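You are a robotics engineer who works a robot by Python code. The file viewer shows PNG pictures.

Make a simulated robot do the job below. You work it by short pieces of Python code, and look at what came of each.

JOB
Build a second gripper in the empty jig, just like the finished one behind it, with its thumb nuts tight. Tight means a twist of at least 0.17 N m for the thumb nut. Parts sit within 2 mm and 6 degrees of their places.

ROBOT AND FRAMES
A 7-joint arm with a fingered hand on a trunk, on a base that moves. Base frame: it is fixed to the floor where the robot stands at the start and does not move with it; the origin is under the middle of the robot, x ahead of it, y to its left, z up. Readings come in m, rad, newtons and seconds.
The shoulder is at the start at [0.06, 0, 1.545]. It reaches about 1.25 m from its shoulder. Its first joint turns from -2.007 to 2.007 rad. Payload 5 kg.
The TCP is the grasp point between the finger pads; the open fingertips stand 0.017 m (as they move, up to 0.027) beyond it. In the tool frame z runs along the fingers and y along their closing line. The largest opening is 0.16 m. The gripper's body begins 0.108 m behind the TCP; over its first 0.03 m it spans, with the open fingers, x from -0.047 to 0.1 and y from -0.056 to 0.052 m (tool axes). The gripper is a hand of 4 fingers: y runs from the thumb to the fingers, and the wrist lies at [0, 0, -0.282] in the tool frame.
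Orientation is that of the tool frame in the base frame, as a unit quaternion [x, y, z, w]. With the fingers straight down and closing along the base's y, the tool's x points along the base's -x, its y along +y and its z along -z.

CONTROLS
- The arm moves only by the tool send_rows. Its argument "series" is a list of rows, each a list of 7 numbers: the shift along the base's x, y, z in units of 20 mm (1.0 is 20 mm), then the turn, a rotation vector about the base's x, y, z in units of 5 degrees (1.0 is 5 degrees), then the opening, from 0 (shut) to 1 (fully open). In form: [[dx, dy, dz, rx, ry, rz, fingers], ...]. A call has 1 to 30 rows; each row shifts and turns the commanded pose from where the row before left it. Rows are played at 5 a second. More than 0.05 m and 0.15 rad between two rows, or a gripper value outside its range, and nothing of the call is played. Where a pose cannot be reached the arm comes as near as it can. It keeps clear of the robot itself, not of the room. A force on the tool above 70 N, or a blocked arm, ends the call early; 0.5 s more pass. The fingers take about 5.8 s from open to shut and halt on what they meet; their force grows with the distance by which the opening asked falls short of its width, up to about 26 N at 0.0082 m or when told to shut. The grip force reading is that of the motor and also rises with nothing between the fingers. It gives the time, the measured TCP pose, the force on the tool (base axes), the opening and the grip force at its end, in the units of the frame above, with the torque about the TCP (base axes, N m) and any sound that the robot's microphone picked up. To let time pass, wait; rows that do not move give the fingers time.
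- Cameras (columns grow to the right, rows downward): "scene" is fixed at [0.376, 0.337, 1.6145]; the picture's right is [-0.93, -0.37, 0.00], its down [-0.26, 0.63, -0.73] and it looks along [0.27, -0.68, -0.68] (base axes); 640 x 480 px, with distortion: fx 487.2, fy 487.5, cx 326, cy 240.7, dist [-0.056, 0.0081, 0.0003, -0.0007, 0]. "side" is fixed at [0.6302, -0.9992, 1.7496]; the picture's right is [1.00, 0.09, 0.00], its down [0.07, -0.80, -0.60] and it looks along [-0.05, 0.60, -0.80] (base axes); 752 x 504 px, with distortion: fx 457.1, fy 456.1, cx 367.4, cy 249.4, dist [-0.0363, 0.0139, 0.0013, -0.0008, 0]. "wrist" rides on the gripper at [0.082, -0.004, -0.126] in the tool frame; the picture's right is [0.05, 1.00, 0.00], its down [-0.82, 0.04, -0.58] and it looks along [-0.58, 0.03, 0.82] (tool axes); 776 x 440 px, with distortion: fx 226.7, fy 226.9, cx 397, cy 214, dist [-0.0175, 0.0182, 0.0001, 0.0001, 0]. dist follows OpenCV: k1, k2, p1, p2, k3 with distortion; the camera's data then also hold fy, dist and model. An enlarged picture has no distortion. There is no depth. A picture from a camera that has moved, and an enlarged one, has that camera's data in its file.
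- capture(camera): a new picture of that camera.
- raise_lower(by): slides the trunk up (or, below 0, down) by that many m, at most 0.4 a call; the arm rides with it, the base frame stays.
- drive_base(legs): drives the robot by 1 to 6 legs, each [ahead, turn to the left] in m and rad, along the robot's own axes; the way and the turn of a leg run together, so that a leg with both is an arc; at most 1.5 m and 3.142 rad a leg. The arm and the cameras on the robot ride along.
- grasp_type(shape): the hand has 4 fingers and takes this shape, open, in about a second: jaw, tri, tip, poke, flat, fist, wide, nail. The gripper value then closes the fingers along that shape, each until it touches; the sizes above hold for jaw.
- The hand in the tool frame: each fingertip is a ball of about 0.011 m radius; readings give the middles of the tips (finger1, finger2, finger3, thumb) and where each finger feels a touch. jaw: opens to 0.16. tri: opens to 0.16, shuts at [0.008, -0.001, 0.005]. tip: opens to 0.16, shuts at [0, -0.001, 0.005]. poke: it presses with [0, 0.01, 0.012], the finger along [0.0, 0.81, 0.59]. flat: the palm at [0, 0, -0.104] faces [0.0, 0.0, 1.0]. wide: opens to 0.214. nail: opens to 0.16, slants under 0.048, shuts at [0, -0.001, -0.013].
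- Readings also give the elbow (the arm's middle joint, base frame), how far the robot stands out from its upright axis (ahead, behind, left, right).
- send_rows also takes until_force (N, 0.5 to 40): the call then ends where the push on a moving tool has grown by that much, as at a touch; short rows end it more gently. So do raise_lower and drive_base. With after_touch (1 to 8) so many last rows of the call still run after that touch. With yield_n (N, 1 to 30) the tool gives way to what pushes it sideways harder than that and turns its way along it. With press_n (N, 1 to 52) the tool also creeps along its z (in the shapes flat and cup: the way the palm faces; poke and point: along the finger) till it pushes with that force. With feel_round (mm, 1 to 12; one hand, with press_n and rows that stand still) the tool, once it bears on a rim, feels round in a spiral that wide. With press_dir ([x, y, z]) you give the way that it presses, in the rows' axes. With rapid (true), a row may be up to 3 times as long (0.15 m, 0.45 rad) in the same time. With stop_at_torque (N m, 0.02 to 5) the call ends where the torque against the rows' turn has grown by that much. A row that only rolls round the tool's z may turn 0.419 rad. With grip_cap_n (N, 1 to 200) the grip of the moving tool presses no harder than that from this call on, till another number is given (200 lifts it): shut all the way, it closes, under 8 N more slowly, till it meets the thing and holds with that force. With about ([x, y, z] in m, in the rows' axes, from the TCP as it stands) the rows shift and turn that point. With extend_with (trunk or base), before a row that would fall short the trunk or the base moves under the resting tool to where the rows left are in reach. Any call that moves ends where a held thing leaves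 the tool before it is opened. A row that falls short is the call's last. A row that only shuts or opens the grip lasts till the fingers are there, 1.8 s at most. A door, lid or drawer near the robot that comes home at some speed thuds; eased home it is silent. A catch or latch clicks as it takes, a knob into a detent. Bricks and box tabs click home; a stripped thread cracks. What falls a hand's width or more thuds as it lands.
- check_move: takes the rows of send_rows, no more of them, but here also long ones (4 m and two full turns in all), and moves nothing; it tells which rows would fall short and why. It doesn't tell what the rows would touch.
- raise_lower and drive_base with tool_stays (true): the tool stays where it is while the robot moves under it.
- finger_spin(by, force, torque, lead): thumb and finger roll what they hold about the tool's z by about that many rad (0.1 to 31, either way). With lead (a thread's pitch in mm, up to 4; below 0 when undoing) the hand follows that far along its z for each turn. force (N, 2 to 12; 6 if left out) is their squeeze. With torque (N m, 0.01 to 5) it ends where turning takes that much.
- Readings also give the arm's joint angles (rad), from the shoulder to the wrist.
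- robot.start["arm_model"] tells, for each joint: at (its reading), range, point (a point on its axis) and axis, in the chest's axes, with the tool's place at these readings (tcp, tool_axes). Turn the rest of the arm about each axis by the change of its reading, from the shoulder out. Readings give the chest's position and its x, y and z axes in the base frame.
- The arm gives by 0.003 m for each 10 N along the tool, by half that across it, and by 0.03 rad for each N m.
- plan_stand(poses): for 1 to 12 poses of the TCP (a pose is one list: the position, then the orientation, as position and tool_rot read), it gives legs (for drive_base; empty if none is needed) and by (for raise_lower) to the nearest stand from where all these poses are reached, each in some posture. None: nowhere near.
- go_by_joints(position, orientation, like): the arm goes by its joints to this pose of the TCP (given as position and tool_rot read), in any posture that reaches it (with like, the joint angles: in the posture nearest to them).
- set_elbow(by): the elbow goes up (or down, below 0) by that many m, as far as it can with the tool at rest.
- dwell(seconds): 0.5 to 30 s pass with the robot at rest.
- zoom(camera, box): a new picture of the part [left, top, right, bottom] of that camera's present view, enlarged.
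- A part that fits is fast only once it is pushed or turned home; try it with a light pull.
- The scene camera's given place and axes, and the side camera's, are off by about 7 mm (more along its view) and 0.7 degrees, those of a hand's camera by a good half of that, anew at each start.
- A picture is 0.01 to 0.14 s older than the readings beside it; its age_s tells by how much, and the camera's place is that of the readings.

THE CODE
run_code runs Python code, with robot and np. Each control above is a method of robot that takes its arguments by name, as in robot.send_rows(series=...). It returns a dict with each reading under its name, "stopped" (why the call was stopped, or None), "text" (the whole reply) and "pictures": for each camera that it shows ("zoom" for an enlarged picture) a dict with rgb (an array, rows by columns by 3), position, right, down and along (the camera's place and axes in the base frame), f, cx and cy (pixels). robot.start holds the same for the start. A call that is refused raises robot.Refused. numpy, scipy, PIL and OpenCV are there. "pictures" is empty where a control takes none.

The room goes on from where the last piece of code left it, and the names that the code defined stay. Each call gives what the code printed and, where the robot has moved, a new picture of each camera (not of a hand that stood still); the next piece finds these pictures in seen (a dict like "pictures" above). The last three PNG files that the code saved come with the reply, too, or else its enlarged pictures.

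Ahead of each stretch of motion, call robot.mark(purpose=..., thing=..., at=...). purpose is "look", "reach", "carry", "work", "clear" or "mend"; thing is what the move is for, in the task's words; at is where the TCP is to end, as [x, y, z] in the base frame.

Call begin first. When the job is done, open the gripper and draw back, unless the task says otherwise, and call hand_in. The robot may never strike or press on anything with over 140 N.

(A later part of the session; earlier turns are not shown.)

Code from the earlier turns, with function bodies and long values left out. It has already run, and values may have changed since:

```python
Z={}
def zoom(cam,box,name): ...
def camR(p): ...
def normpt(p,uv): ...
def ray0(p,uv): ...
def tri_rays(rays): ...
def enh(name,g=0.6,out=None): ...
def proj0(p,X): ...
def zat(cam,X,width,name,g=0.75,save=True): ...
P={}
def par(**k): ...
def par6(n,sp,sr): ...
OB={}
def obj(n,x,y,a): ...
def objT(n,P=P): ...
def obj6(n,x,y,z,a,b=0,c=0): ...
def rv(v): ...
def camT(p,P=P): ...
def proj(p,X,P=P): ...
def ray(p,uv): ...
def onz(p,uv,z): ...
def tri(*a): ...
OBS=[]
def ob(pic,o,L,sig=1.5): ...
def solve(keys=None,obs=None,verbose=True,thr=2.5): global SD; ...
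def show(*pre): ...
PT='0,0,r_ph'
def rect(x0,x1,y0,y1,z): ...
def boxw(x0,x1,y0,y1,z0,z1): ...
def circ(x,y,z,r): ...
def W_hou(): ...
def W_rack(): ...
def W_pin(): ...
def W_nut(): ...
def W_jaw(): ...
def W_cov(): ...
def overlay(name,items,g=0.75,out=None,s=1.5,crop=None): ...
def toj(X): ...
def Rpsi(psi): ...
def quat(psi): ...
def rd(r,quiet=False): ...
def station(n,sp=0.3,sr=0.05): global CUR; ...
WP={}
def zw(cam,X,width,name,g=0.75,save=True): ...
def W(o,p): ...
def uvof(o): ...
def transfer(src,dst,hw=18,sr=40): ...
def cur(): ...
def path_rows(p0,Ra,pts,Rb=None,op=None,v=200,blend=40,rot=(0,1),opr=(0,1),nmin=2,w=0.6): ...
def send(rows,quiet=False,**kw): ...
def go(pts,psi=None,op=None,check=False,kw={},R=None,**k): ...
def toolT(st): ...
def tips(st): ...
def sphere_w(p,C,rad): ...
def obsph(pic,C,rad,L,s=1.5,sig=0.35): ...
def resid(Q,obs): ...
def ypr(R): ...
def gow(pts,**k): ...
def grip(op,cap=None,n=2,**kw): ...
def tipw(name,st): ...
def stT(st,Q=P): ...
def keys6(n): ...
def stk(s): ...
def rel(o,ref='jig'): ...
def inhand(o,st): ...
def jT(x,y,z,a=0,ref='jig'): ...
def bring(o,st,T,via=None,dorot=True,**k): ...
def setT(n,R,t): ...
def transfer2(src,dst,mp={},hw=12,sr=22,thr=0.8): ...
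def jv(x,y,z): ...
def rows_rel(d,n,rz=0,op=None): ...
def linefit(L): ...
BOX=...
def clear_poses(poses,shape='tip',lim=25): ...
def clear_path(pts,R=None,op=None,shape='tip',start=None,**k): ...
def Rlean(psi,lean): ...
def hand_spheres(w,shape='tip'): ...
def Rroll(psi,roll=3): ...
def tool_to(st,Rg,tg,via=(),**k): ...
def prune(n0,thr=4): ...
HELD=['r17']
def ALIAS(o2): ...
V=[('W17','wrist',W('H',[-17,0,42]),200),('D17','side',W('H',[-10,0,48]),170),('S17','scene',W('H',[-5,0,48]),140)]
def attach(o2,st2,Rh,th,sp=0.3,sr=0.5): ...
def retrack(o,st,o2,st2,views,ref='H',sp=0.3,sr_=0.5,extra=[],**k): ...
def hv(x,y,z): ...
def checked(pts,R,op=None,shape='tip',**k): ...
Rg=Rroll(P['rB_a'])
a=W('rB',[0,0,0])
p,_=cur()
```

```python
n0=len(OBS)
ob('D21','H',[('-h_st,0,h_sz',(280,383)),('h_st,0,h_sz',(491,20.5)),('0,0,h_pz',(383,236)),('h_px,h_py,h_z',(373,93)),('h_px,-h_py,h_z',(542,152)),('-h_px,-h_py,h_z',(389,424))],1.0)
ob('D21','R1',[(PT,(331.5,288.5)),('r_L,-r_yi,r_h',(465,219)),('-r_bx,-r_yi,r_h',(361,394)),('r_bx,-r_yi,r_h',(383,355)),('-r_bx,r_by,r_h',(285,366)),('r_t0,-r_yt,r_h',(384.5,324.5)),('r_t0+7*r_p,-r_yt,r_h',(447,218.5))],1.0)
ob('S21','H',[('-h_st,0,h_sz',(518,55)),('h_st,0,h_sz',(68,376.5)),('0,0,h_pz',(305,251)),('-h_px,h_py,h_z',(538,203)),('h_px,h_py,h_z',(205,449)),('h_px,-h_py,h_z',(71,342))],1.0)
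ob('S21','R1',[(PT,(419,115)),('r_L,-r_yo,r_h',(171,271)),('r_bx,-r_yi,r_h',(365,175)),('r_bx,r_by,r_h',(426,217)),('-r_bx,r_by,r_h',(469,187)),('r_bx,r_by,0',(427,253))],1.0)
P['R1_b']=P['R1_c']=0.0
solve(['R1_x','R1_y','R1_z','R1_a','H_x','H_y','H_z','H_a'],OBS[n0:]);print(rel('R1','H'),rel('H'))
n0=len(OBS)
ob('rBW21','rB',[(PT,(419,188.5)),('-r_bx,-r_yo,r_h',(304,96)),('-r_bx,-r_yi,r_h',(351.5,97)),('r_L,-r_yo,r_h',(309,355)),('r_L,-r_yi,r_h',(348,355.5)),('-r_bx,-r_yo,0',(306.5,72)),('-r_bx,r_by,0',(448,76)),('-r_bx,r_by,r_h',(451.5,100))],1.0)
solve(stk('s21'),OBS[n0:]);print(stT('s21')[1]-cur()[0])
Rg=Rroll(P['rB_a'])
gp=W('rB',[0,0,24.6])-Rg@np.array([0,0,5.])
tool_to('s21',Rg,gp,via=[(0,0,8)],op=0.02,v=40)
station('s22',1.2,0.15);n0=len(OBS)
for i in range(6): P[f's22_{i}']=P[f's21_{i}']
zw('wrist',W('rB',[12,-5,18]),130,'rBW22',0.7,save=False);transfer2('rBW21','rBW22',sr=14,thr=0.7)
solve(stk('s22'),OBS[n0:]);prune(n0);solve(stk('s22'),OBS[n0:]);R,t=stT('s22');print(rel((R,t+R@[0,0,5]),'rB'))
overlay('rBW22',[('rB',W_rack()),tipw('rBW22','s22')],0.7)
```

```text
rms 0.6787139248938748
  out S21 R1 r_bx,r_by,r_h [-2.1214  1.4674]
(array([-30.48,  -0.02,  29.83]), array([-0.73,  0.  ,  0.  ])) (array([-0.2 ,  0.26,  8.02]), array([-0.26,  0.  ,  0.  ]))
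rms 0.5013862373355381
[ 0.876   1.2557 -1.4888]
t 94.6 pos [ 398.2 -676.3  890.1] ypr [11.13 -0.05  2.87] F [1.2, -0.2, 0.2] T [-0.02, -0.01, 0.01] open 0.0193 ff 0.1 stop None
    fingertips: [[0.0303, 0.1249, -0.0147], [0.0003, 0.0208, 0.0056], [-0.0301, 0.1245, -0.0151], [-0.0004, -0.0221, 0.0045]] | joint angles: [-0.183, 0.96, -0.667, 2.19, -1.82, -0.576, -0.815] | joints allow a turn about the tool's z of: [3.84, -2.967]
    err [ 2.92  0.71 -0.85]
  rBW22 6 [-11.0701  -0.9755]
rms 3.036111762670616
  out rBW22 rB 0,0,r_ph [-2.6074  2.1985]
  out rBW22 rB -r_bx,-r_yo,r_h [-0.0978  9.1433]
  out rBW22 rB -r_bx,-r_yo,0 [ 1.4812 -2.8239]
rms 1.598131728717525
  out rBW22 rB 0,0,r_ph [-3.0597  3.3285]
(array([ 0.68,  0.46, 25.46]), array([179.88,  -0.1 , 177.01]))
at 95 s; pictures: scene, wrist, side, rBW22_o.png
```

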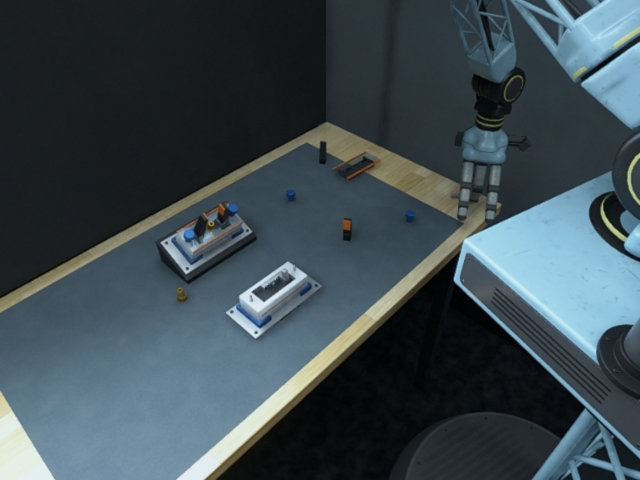

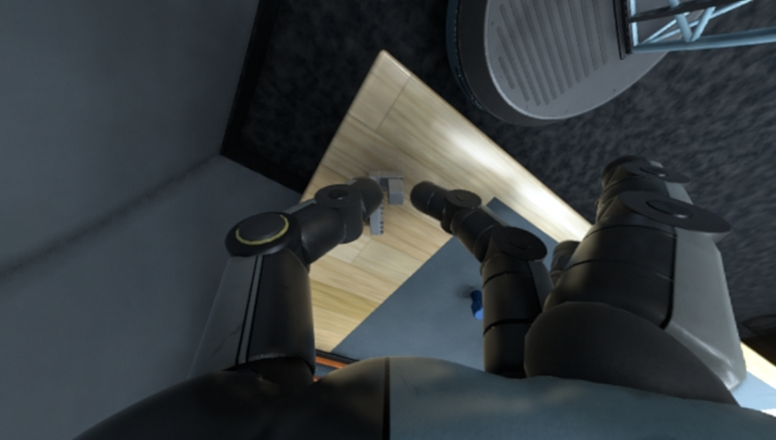

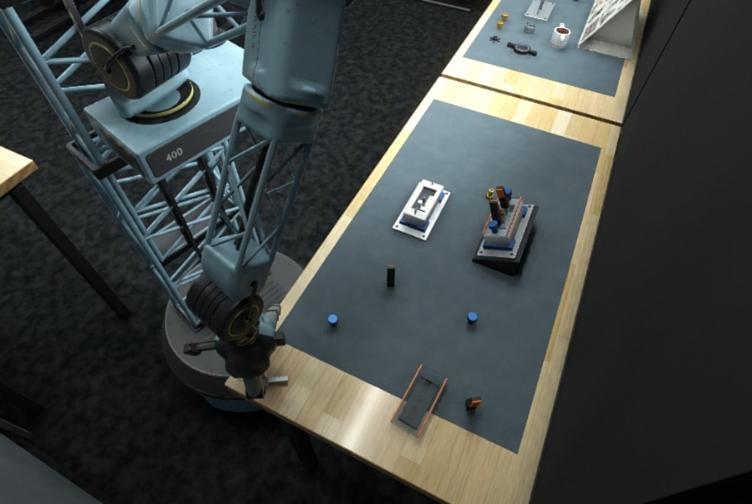

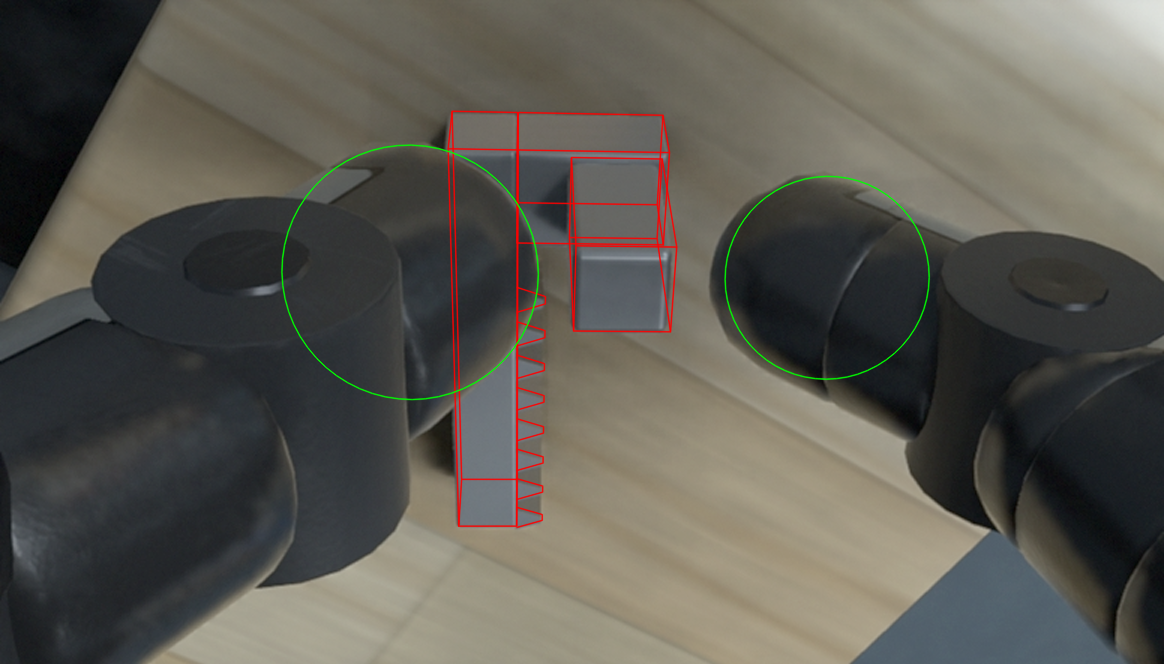

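```python
grip(0.0,cap=12)
del BOX['rB']
tg=W('H',[30,-2,30+30+17])
robot.mark(purpose='carry',thing='second rack',at=list(W('H',[30,0,60])/1000))
p,_=cur();pts=[p+[0,0,90],W('jig',[-200,0,135]),tg+[0,0,35],tg]
Rg=Rroll(P['H_a']-180)
checked(pts,Rg,blend=40,v=180,rot=(0.08,0.85),w=0.7)
station('s23',1.2,0.15)
Rh,th=inhand('rB','s22');Rt,tt=stT('s23');setT('r23',Rt@Rh,tt+Rt@th);print(rel('r23','H'))
zw('wrist',W('H',[17,0,48]),200,'W23',0.9)
zw('side',W('H',[5,0,48]),170,'D23',0.9)
zw('scene',W('H',[5,0,48]),140,'S23',0.9);
```

```text
t 96.4 pos [ 398.2 -676.5  889.9] ypr [11.02  0.08  2.77] F [-0.6, -0.6, 0.5] T [-0.01, -0.01, -0.02] open 0.0054 ff 11.7 stop None
    mean force: [-0.07, -0.07, -0.01] | fingertips: [[0.0302, 0.1058, -0.0009], [0.0004, 0.0131, 0.0059], [-0.0301, 0.106, -0.0017], [-0.0003, -0.0134, 0.0039]] | touch: [-, [0.0, 0.0065, 0.0063], -, [-0.0001, -0.0041, 0.0053]] | joint angles: [-0.183, 0.96, -0.667, 2.19, -1.819, -0.574, -0.817] | joints allow a turn about the tool's z of: [3.84, -2.967]
{'table': (12.4, 'thumb'), 'finjaws': (17.6, 'spare'), 'housing': (19.3, 'thumb'), 'stud2': (15.9, 'thumb')}
t 101.9 pos [ 714.8 -180.7  946. ] ypr [-111.53    0.32    3.41] F [-0.6, -0.3, -1.0] T [-0.01, -0.02, -0.03] open 0.0054 ff 12.3 stop None
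    fingertips: [[0.0302, 0.1002, 0.003], [0.0004, 0.0131, 0.0059], [-0.0296, 0.0942, 0.0041], [-0.0003, -0.0134, 0.0039]] | touch: [-, [0.0, 0.0065, 0.0064], -, [0.0003, -0.0039, 0.0045]] | joint angles: [-1.534, 1.028, -0.927, 2.079, -1.808, -0.745, 2.588] | joints allow a turn about the tool's z of: [0.349, -6.283]
    err [-2.9  -0.19  1.11]
(array([30.34, -0.46, 46.76]), array([-179.76,    0.08,    0.39]))
at 102 s; pictures: scene, wrist, side, W23.png, D23.png, S23.png
```

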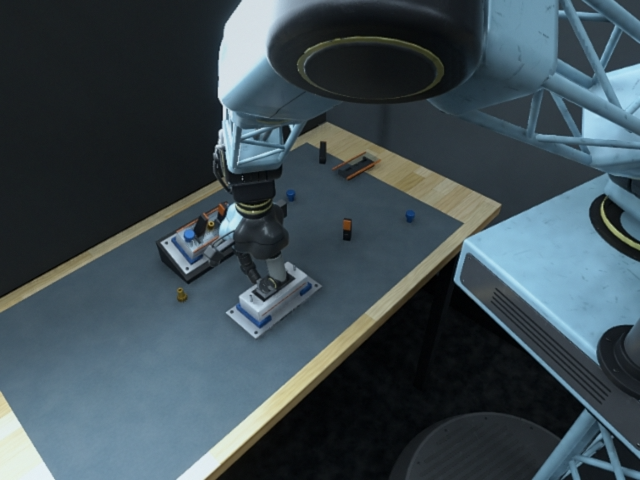

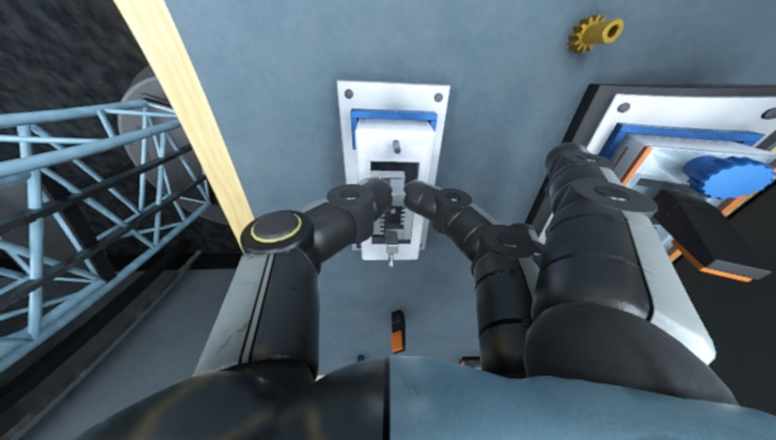

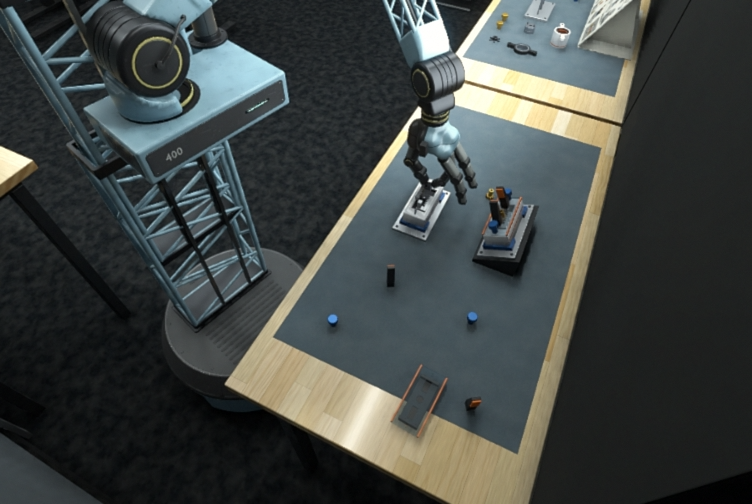

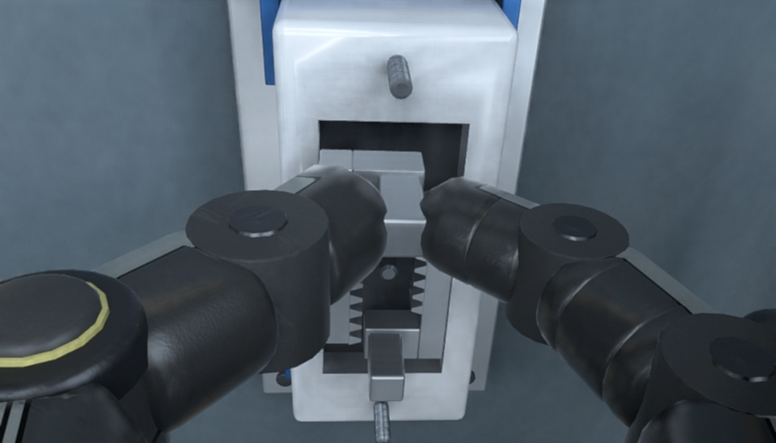

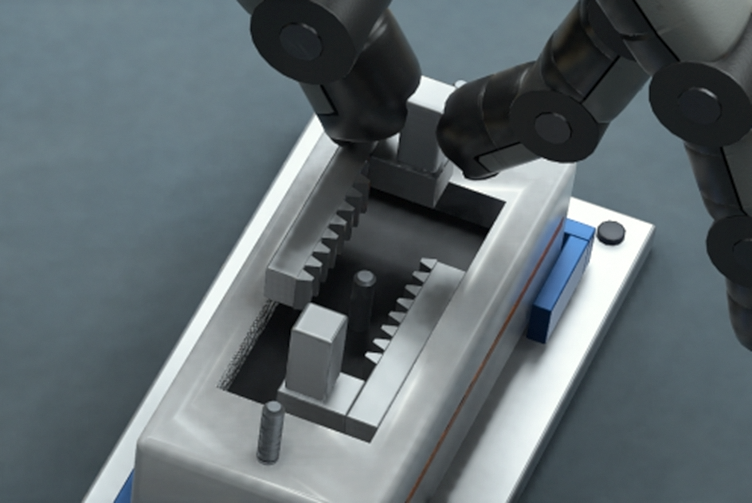

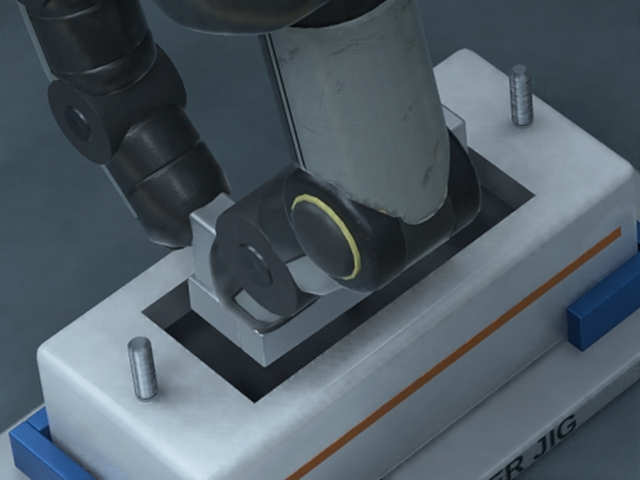

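```python
n0=len(OBS)
ob('W23','H',[('h_st,0,h_sz',(401,90.5)),('0,0,h_pz',(389,274)),('h_px,h_py,h_z',(318,120.5)),('h_px,-h_py,h_z',(470,124)),('-h_px,-h_py,h_z',(442,373)),('-h_px,h_py,h_z',(323,374))],0.8)
ob('W23','R1',[(PT,(386.5,388.5))],0.8)
ob('W23','r23',[('-r_bx,r_by,0',(422,152)),('-r_bx,-r_yo,0',(320,149.5)),('-r_bx,r_by,r_h',(424.5,171.5)),('r_t0+7*r_p,-r_yt,r_h',(361.5,340.5))],0.8)
ob('S23','r23',[('-r_bx,r_by,r_h',(187,279)),('-r_bx,r_by,0',(191,309)),('-r_bx,-r_yo,0',(265,368)),('-r_bx,-r_yo,r_h',(263,335)),('-5,5,r_ph',(189,214))],1.2)
ob('D23','r23',[('r_bx,r_by,0',(433,207)),('r_bx,r_by,r_h',(436,178)),('r_L,-r_yo,r_h',(266,268)),('r_L,-r_yo,0',(265,297)),('r_t0+7*r_p,-r_yt,r_h',(313,279))],1.2)
solve(keys6('r23')+stk('s23'),OBS[n0:]);print(rel('r23','H'),rel(stT('s23'),'H'));show('r23')
HELD[:]=['r23']
r_,e_=rel('r23','H');assert abs(e_[1])<3 and abs(e_[2])<3
bring('r23','s23',jT(30.3,-2.0,33,180,'H'),via=[(0,0,11)],v=20,blend=3,kw=dict(until_force=4))
V=[('W23','wrist',W('H',[17,0,42]),200),('D23','side',W('H',[5,0,48]),170),('S23','scene',W('H',[5,0,48]),140)]
retrack('r23','s23','r24','s24',V,sr=12,thr=0.7)
overlay('side_s24',[('r24',W_rack()),('R1',W_rack())],0.8);overlay('wrist_s24',[('r24',W_rack()),('H',W_hou())],0.8,s=2.5,crop=(230,30,550,443))
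```

```text
rms 0.7275651622464826
(array([31.49, -0.31, 47.39]), array([179.85,   2.01,   0.47])) (array([30.52,  0.51, 76.68]), array([  0.11,  -0.24, 176.66]))
r23_x=716.69(0.10)  r23_y=-178.50(0.14)  r23_z=915.27(0.15)  r23_a=-111.78(0.18)  r23_b=2.01(0.32)  r23_c=0.47(0.53)
shift [  1.73  -0.86 -14.36] turn [-1.69  1.18  0.16]
t 103.8 pos [ 717.5 -181.8  932.4] ypr [-111.48   -1.71    2.72] F [0.7, -0.7, 0.2] T [0.03, 0.0, 0.01] open 0.0054 ff 12.1 stop None
    fingertips: [[0.0302, 0.1002, 0.003], [0.0004, 0.0131, 0.0059], [-0.0296, 0.0942, 0.0041], [-0.0003, -0.0134, 0.0039]] | touch: [-, [0.0, 0.0055, 0.0067], -, [0.0002, -0.0045, 0.0053]] | joint angles: [-1.538, 1.066, -0.925, 2.051, -1.836, -0.752, 2.632] | joints allow a turn about the tool's z of: [0.349, -6.283]
    err [ 0.97 -0.24  0.76]
  wrist_s24 9 [0.7732 0.4055]
  side_s24 0 None
  scene_s24 3 [1.3256 1.2046]
pruned 1
rms 0.6973833338382529
r24 (array([29.91, -2.44, 34.04]), array([179.85,  -0.19,   0.28])) slip [-0.32  0.1   0.05 -0.53 -0.26 -0.02] 
 tool (array([30.37, -1.66, 63.4 ]), array([  0.11,   1.7 , 177.39])) off [ 0.03  1.76 -1.12]
at 104 s; pictures: scene, wrist, side, side_s24_o.png, wrist_s24_o.png
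```

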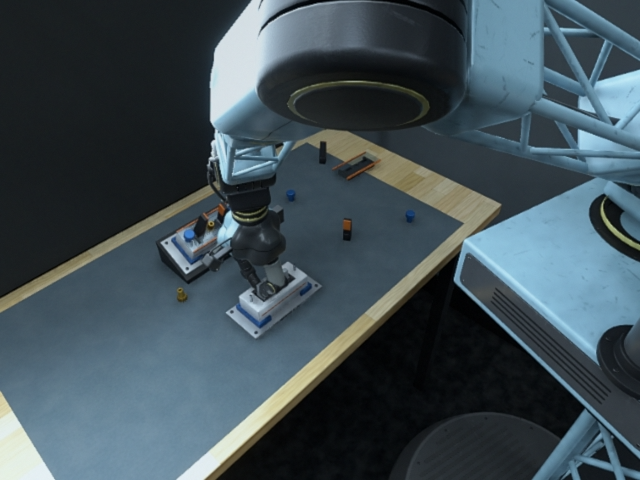

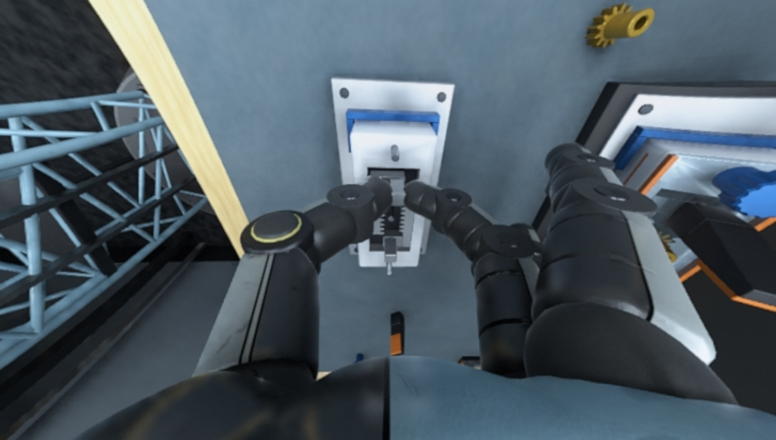

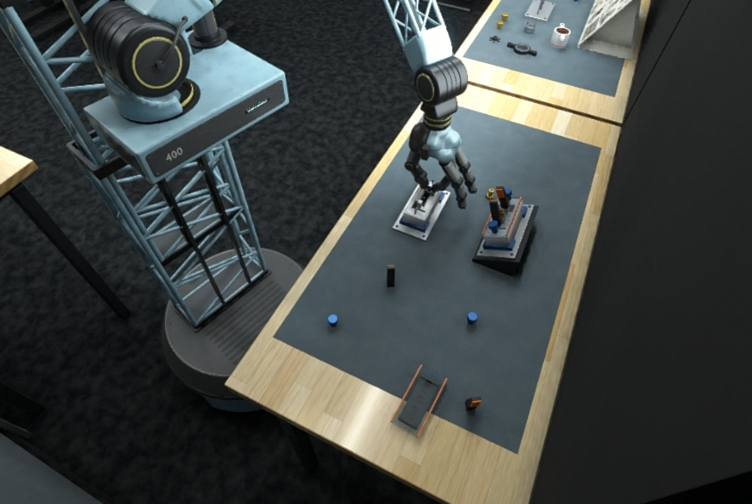

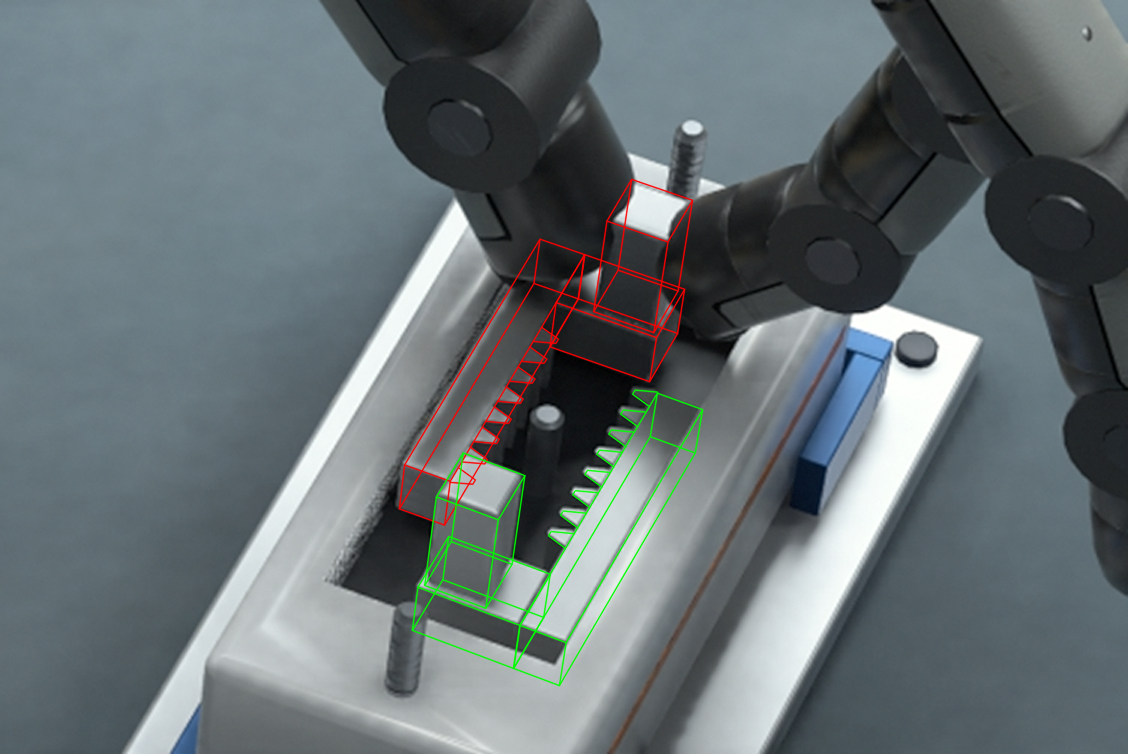

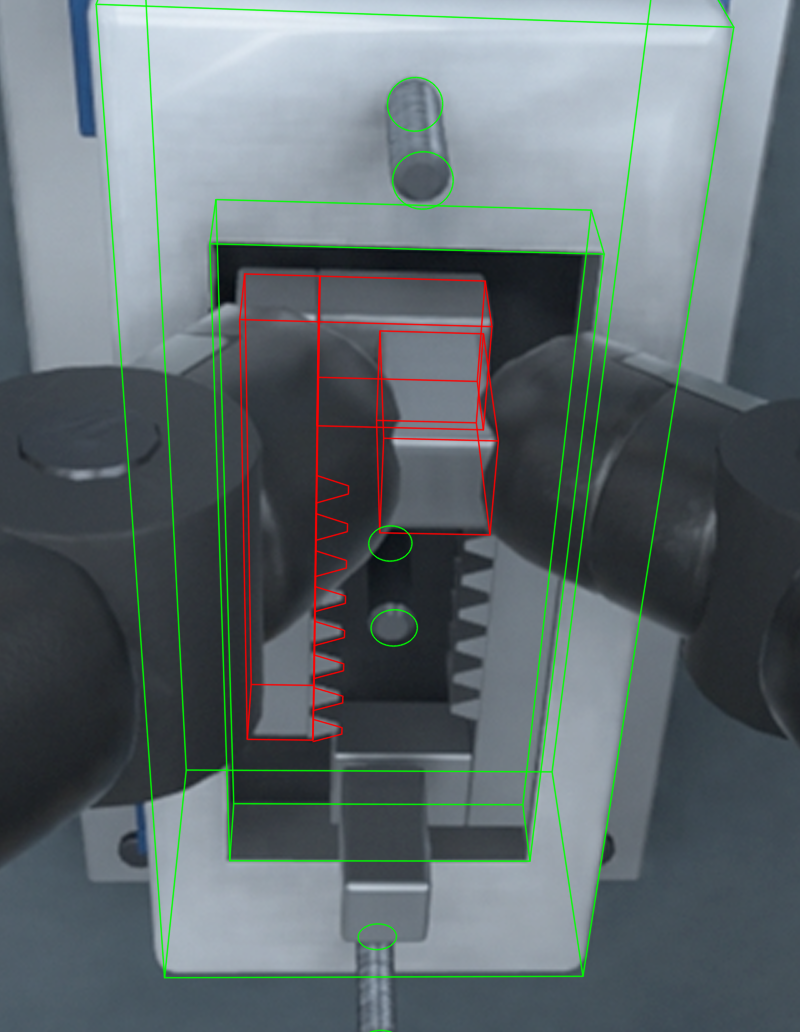

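```python
send(rows_rel(hv(0.3,2.7,-3.4),4))
retrack('r23','s23','r25','s25',V,sr=12,thr=0.7)
zw('side',W('H',[5,0,42]),110,'D25',0.7)
overlay('scene_s25',[('r25',W_rack()),('H',W_hou())],0.8);overlay('wrist_s25',[('r25',W_rack()),('H',W_hou()),('R1',W_rack())],0.8,s=2.5,crop=(230,30,550,443))
```

```text
t 104.9 pos [ 715.9 -179.2  928.9] ypr [-111.48   -1.71    2.72] F [-0.7, 0.0, -1.0] T [0.01, -0.01, -0.03] open 0.0054 ff 12.0 stop None
    fingertips: [[0.0302, 0.1002, 0.003], [0.0004, 0.0131, 0.0059], [-0.0296, 0.0942, 0.0041], [-0.0003, -0.0134, 0.0039]] | touch: [-, [-0.0004, 0.0064, 0.0059], -, [-0.0002, -0.0036, 0.0051]] | joint angles: [-1.538, 1.068, -0.92, 2.054, -1.829, -0.749, 2.628] | joints allow a turn about the tool's z of: [0.349, -6.283]
  wrist_s25 10 [ 0.0541 -0.0333]
  side_s25 2 [-5.2726 -1.3358]
  scene_s25 1 [1.4629 0.608 ]
pruned 2
rms 1.034737640789113
  out wrist_s25 r25 -r_bx,-r_yo,0 [ 1.0147 -2.4184]
  out wrist_s25 r25 -r_bx,r_by,r_h [-2.0042  0.8219]
r25 (array([29.33,  0.17, 31.64]), array([-179.88,   -0.41,   -0.81])) slip [-0.45 -0.07 -0.05  0.53 -0.42 -0.4 ] 
 tool (array([30. ,  0.3, 60.9]), array([  0.05,   1.73, 177.4 ])) off [-0.33 -0.45 -0.12]
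at 105 s; pictures: scene, wrist, side, D25.png, scene_s25_o.png, wrist_s25_o.png
```

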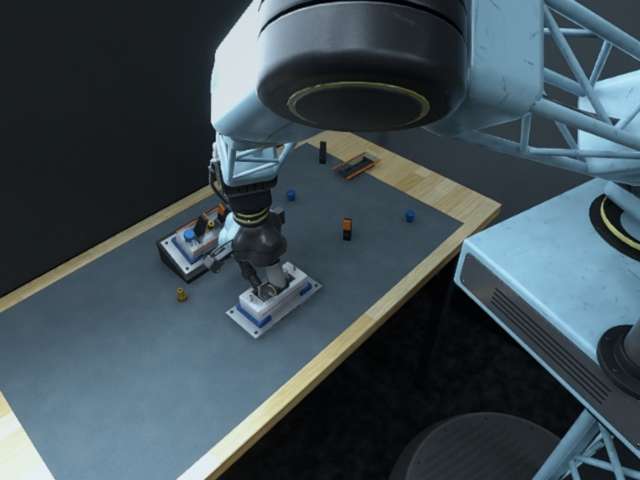

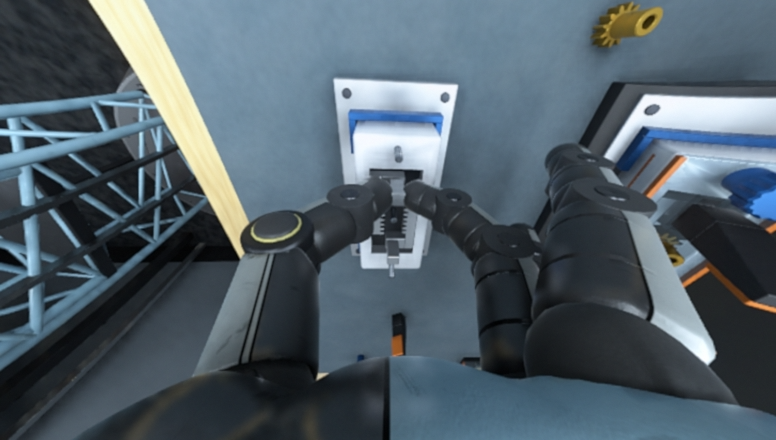

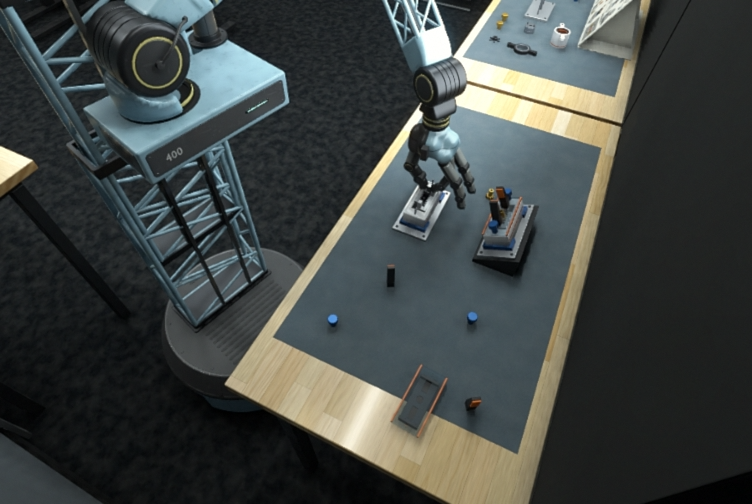

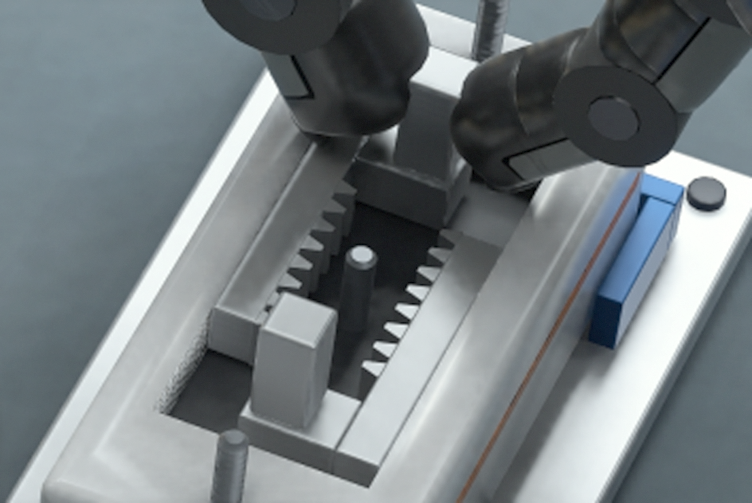

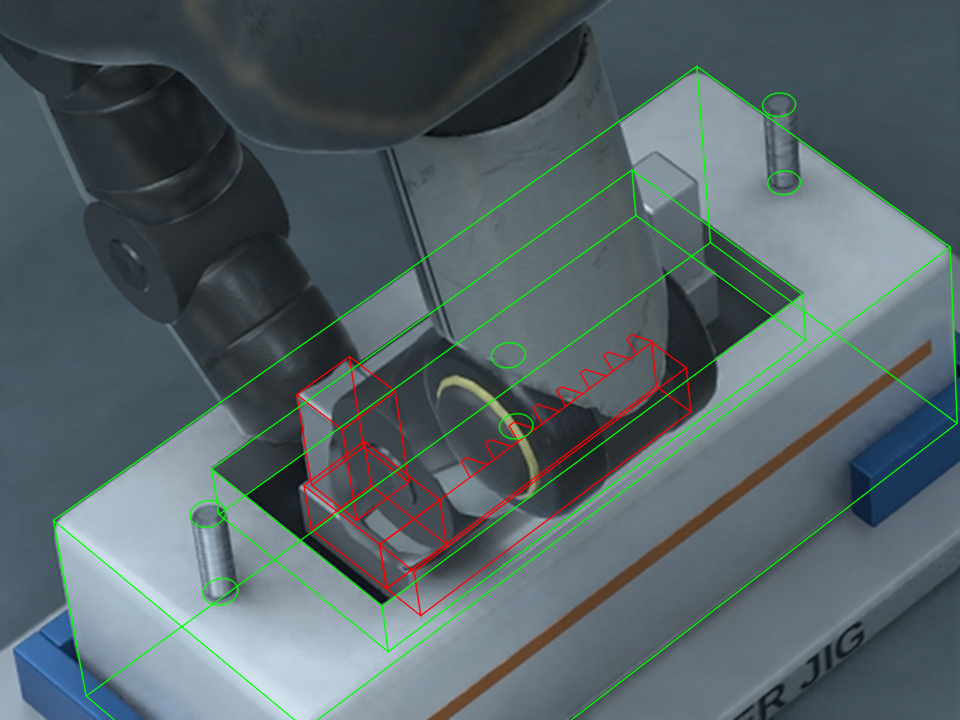

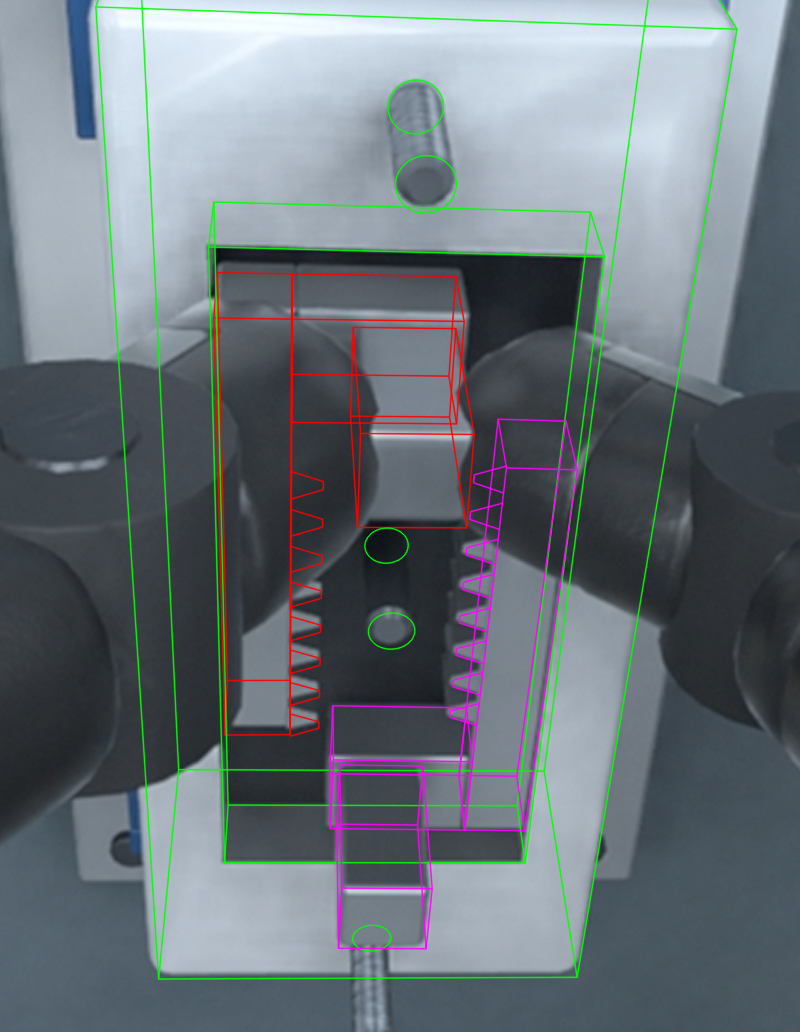

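```python
OBS[:]=[o for o in OBS if o['pic']!='side_s25']
ob('D25','r25',[('r_L,-r_yo,r_h',(213,305)),('r_bx,r_by,0',(443,229)),('r_bx,r_by,r_h',(447,191)),('r_t0,-r_yt,r_h',(356,192)),('r_t0+5*r_p,-r_yt,r_h',(302,283))],1.5)
ob('scene_s25','r25',[('-r_bx,r_by,r_h',(302/1.5,486/1.5)),('-5,5,r_ph',(297/1.5,397/1.5))],1.2)
def obs_of(*pics): return [o for o in OBS if o['pic'] in pics]
solve([f'r25_d{i}' for i in range(6)]+stk('s25'),obs_of('D25','scene_s25','wrist_s25'));print(rel('r25','H'),rel(stT('s25'),'H'))
overlay('D25',[('r25',W_rack()),('R1',W_rack())],0.7);overlay('wrist_s25',[('r25',W_rack()),('H',W_hou()),('R1',W_rack())],0.8,s=2.5,crop=(230,30,550,443))
```

```text
rms 1.0413168717750916
  out wrist_s25 r25 -r_bx,-r_yo,0 [ 1.5325 -2.4954]
(array([29.4 ,  0.01, 31.69]), array([-179.7 ,   -0.79,   -0.45])) (array([30.07,  0.3 , 60.96]), array([  0.05,   1.74, 177.38]))
at 105 s; pictures: D25_o.png, wrist_s25_o.png
```

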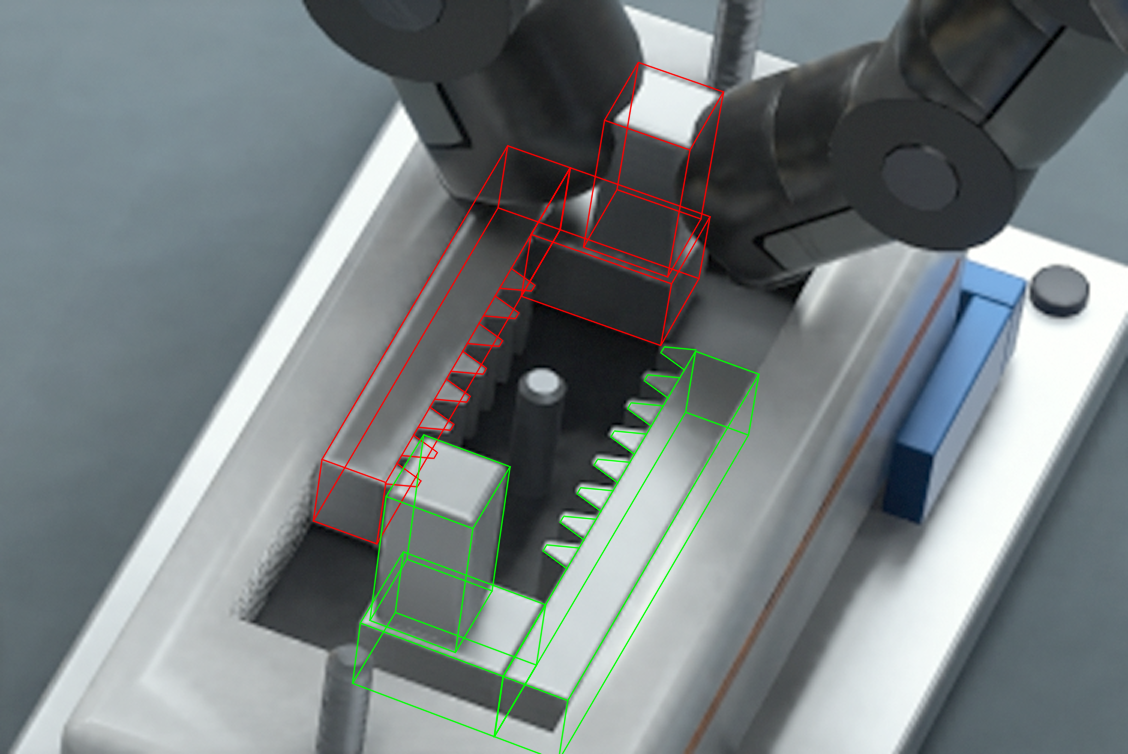

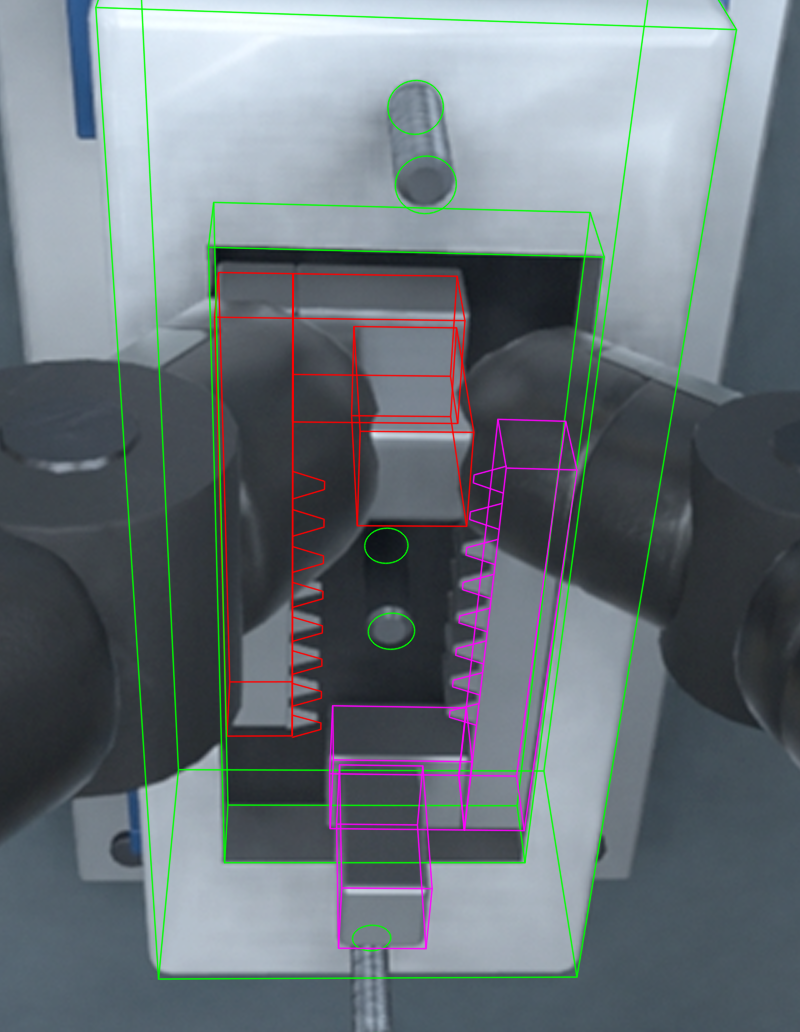

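```python
O=obs_of('D25','scene_s25','wrist_s25')
for o,e in zip(O,resid(P,O).reshape(-1,2)): print(o['pic'],o['o'],o['e'],uvof(o).round(1),(e*o['sig']).round(1))
print(WP['s25']['position'],Z['wrist_s25']['position'])
q=zw('wrist',W('H',[10,0,42]),170,'W25',0.9);print(q['position'])
overlay('W25',[('r25',W_rack()),('H',W_hou()),('R1',W_rack())],0.8,s=2.5,crop=(230,0,550,443))
zw('scene',W('H',[35,0,45]),80,'S25',0.7,save=False);overlay('S25',[('r25',W_rack()),('H',W_hou())],0.7)
```

```text
wrist_s25 H h_st,0,h_sz [399.7 103.9] [ 0.1 -0.3]
wrist_s25 H 0,0,h_pz [386.  281.1] [0.1 0.9]
wrist_s25 H h_px,h_py,h_z [312.8 128.2] [0.1 0.2]
wrist_s25 H h_px,-h_py,h_z [471.3 132.6] [-0.1 -0.3]
wrist_s25 H -h_px,-h_py,h_z [439.2 374.9] [ 0.3 -0.3]
wrist_s25 H -h_px,h_py,h_z [319.3 375.2] [ 0.1 -0.6]
wrist_s25 R1 0,0,r_ph [383.8 396.1] [-0.5  1. ]
wrist_s25 r25 -r_bx,-r_yo,0 [315.4 141. ] [ 1.5 -2.5]
wrist_s25 r25 -r_bx,r_by,r_h [417.2 157.3] [-1.7  0.5]
scene_s25 r25 -5,5,r_ph [197.6 263. ] [-1.2  0.2]
D25 r25 r_L,-r_yo,r_h [213. 305.] [1.2 0.8]
D25 r25 r_bx,r_by,0 [443. 229.] [-3.   0.9]
D25 r25 r_bx,r_by,r_h [447. 191.] [ 0.2 -2.3]
D25 r25 r_t0,-r_yt,r_h [356. 192.] [-1.  -0.4]
D25 r25 r_t0+5*r_p,-r_yt,r_h [302. 283.] [-1.1  1.3]
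scene_s25 r25 -r_bx,r_by,r_h [201.3 324. ] [ 0.1 -0.7]
scene_s25 r25 -5,5,r_ph [198.  264.7] [-1.6 -1.5]
[ 0.7384 -0.0974  1.0524] [ 0.7384 -0.0974  1.0524]
[ 0.7384 -0.0974  1.0524]
at 105 s; pictures: W25.png, W25_o.png, S25_o.png
```

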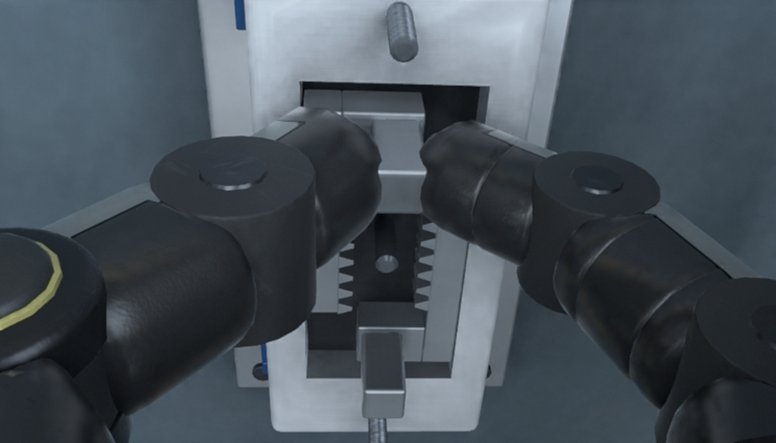

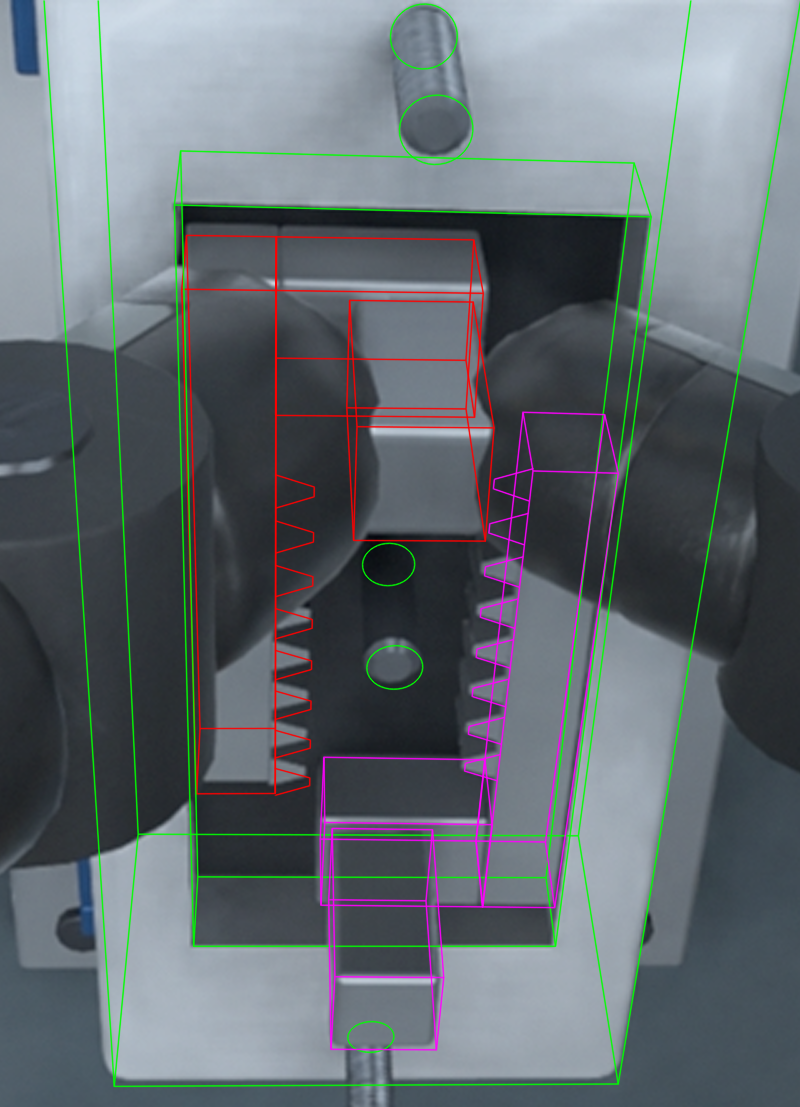

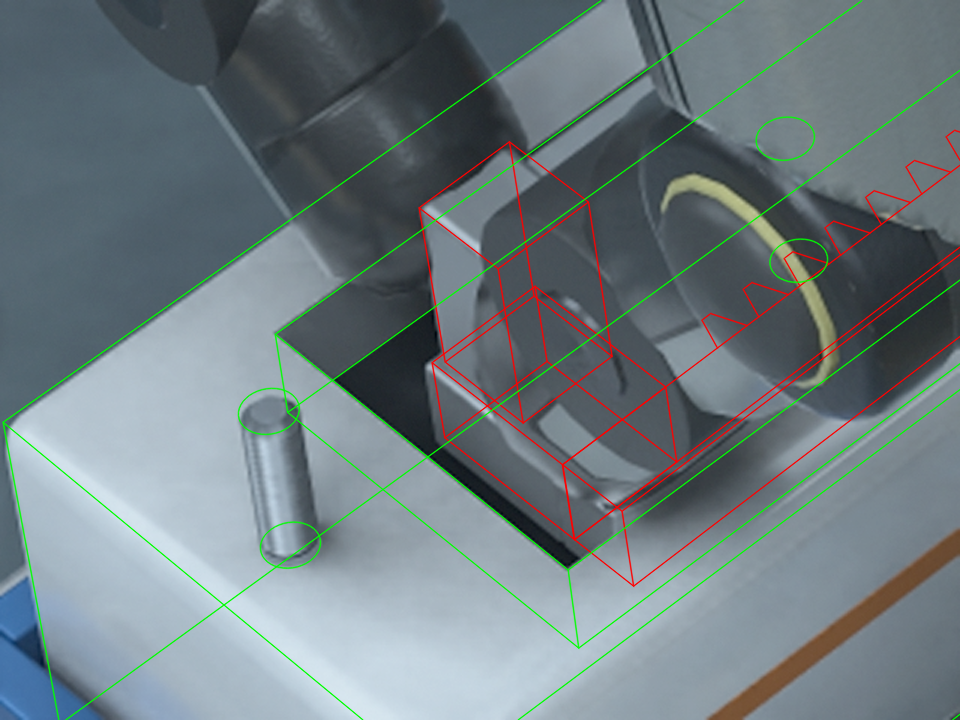

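```python
OBS[:]=[o for o in OBS if not(o['pic'] in('scene_s25','wrist_s25') and o['o']=='r25')]
def oc(L,s=1.5,x0=0,y0=0): return [(e,((u+0.5)/s-0.5+x0,(v+0.5)/s-0.5+y0)) for e,(u,v) in L]
ob('W25','r25',oc([('-r_bx,-r_yo,0',(186,225)),('-r_bx,r_by,0',(478,231)),('r_t0+7*r_p,-r_yt,r_h',(305,770)),('r_L,-r_yi,r_h',(272,783)),('-r_bx,r_by,r_h',(487,288))],2.5,230,0.5),0.8)
ob('S25','r25',oc([('-r_bx,r_by,r_h',(425,364)),('-r_bx,r_by,0',(435,439)),('-r_bx,-r_yo,r_h',(610,511))]),1.5)
solve([f'r25_d{i}' for i in range(6)]+stk('s25'),obs_of('D25','S25','W25','wrist_s25'));print(rel('r25','H'),rel(stT('s25'),'H'))
t_,e_=rel('r25','H')
d=np.array([30.45,0.4,29.9])-t_;print(d);assert np.abs(d).max()<2
send(rows_rel(hv(*d),2))
robot.mark(purpose='clear',thing='second rack',at=list((cur()[0]+[0,0,40])/1000))
grip(0.016,n=1)
station('s26',1.2,0.15)
setT('R2',*jT(30.45,0.2,29.9,180,'H'))
zw('side',W('H',[5,0,42]),110,'D26',0.7,save=False);overlay('D26',[('R2',W_rack()),('R1',W_rack())],0.7)
zw('wrist',W('H',[10,0,42]),170,'W26',0.9);
```

```text
rms 0.7021248465601437
(array([30.02, -0.24, 31.6 ]), array([179.58,   0.02,  -0.64])) (array([30.06,  0.24, 60.95]), array([  0.03,   1.73, 177.41]))
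[ 0.43  0.64 -1.7 ]
t 105.6 pos [ 715.3 -179.1  928.2] ypr [-111.48   -1.71    2.72] F [-0.2, -0.7, 2.4] T [-0.03, -0.02, -0.03] open 0.0052 ff 12.0 stop None
    fingertips: [[0.0302, 0.1002, 0.003], [0.0004, 0.0131, 0.0059], [-0.0296, 0.0942, 0.0041], [-0.0003, -0.0134, 0.0039]] | touch: [-, [-0.0008, 0.0058, 0.0053], -, [0.0002, -0.0041, 0.0046]] | joint angles: [-1.538, 1.07, -0.918, 2.054, -1.826, -0.745, 2.627] | joints allow a turn about the tool's z of: [0.349, -6.283]
t 107.2 pos [ 715.5 -178.7  928. ] ypr [-111.39   -1.74    2.55] F [1.2, 0.3, 2.5] T [0.06, 0.02, 0.02] open 0.0197 ff 0.0 stop None
    mean force: [0.16, -0.62, 2.48] | fingertips: [[0.0304, 0.1027, 0.0008], [-0.0005, 0.0182, 0.0065], [-0.0298, 0.0984, 0.0012], [-0.0004, -0.0223, 0.0024]] | touch: [-, -, -, [0.0076, -0.0242, 0.0178]] | joint angles: [-1.538, 1.07, -0.916, 2.053, -1.827, -0.747, 2.627] | joints allow a turn about the tool's z of: [0.349, -6.283]
at 107 s; pictures: scene, wrist, side, D26_o.png, W26.png
```

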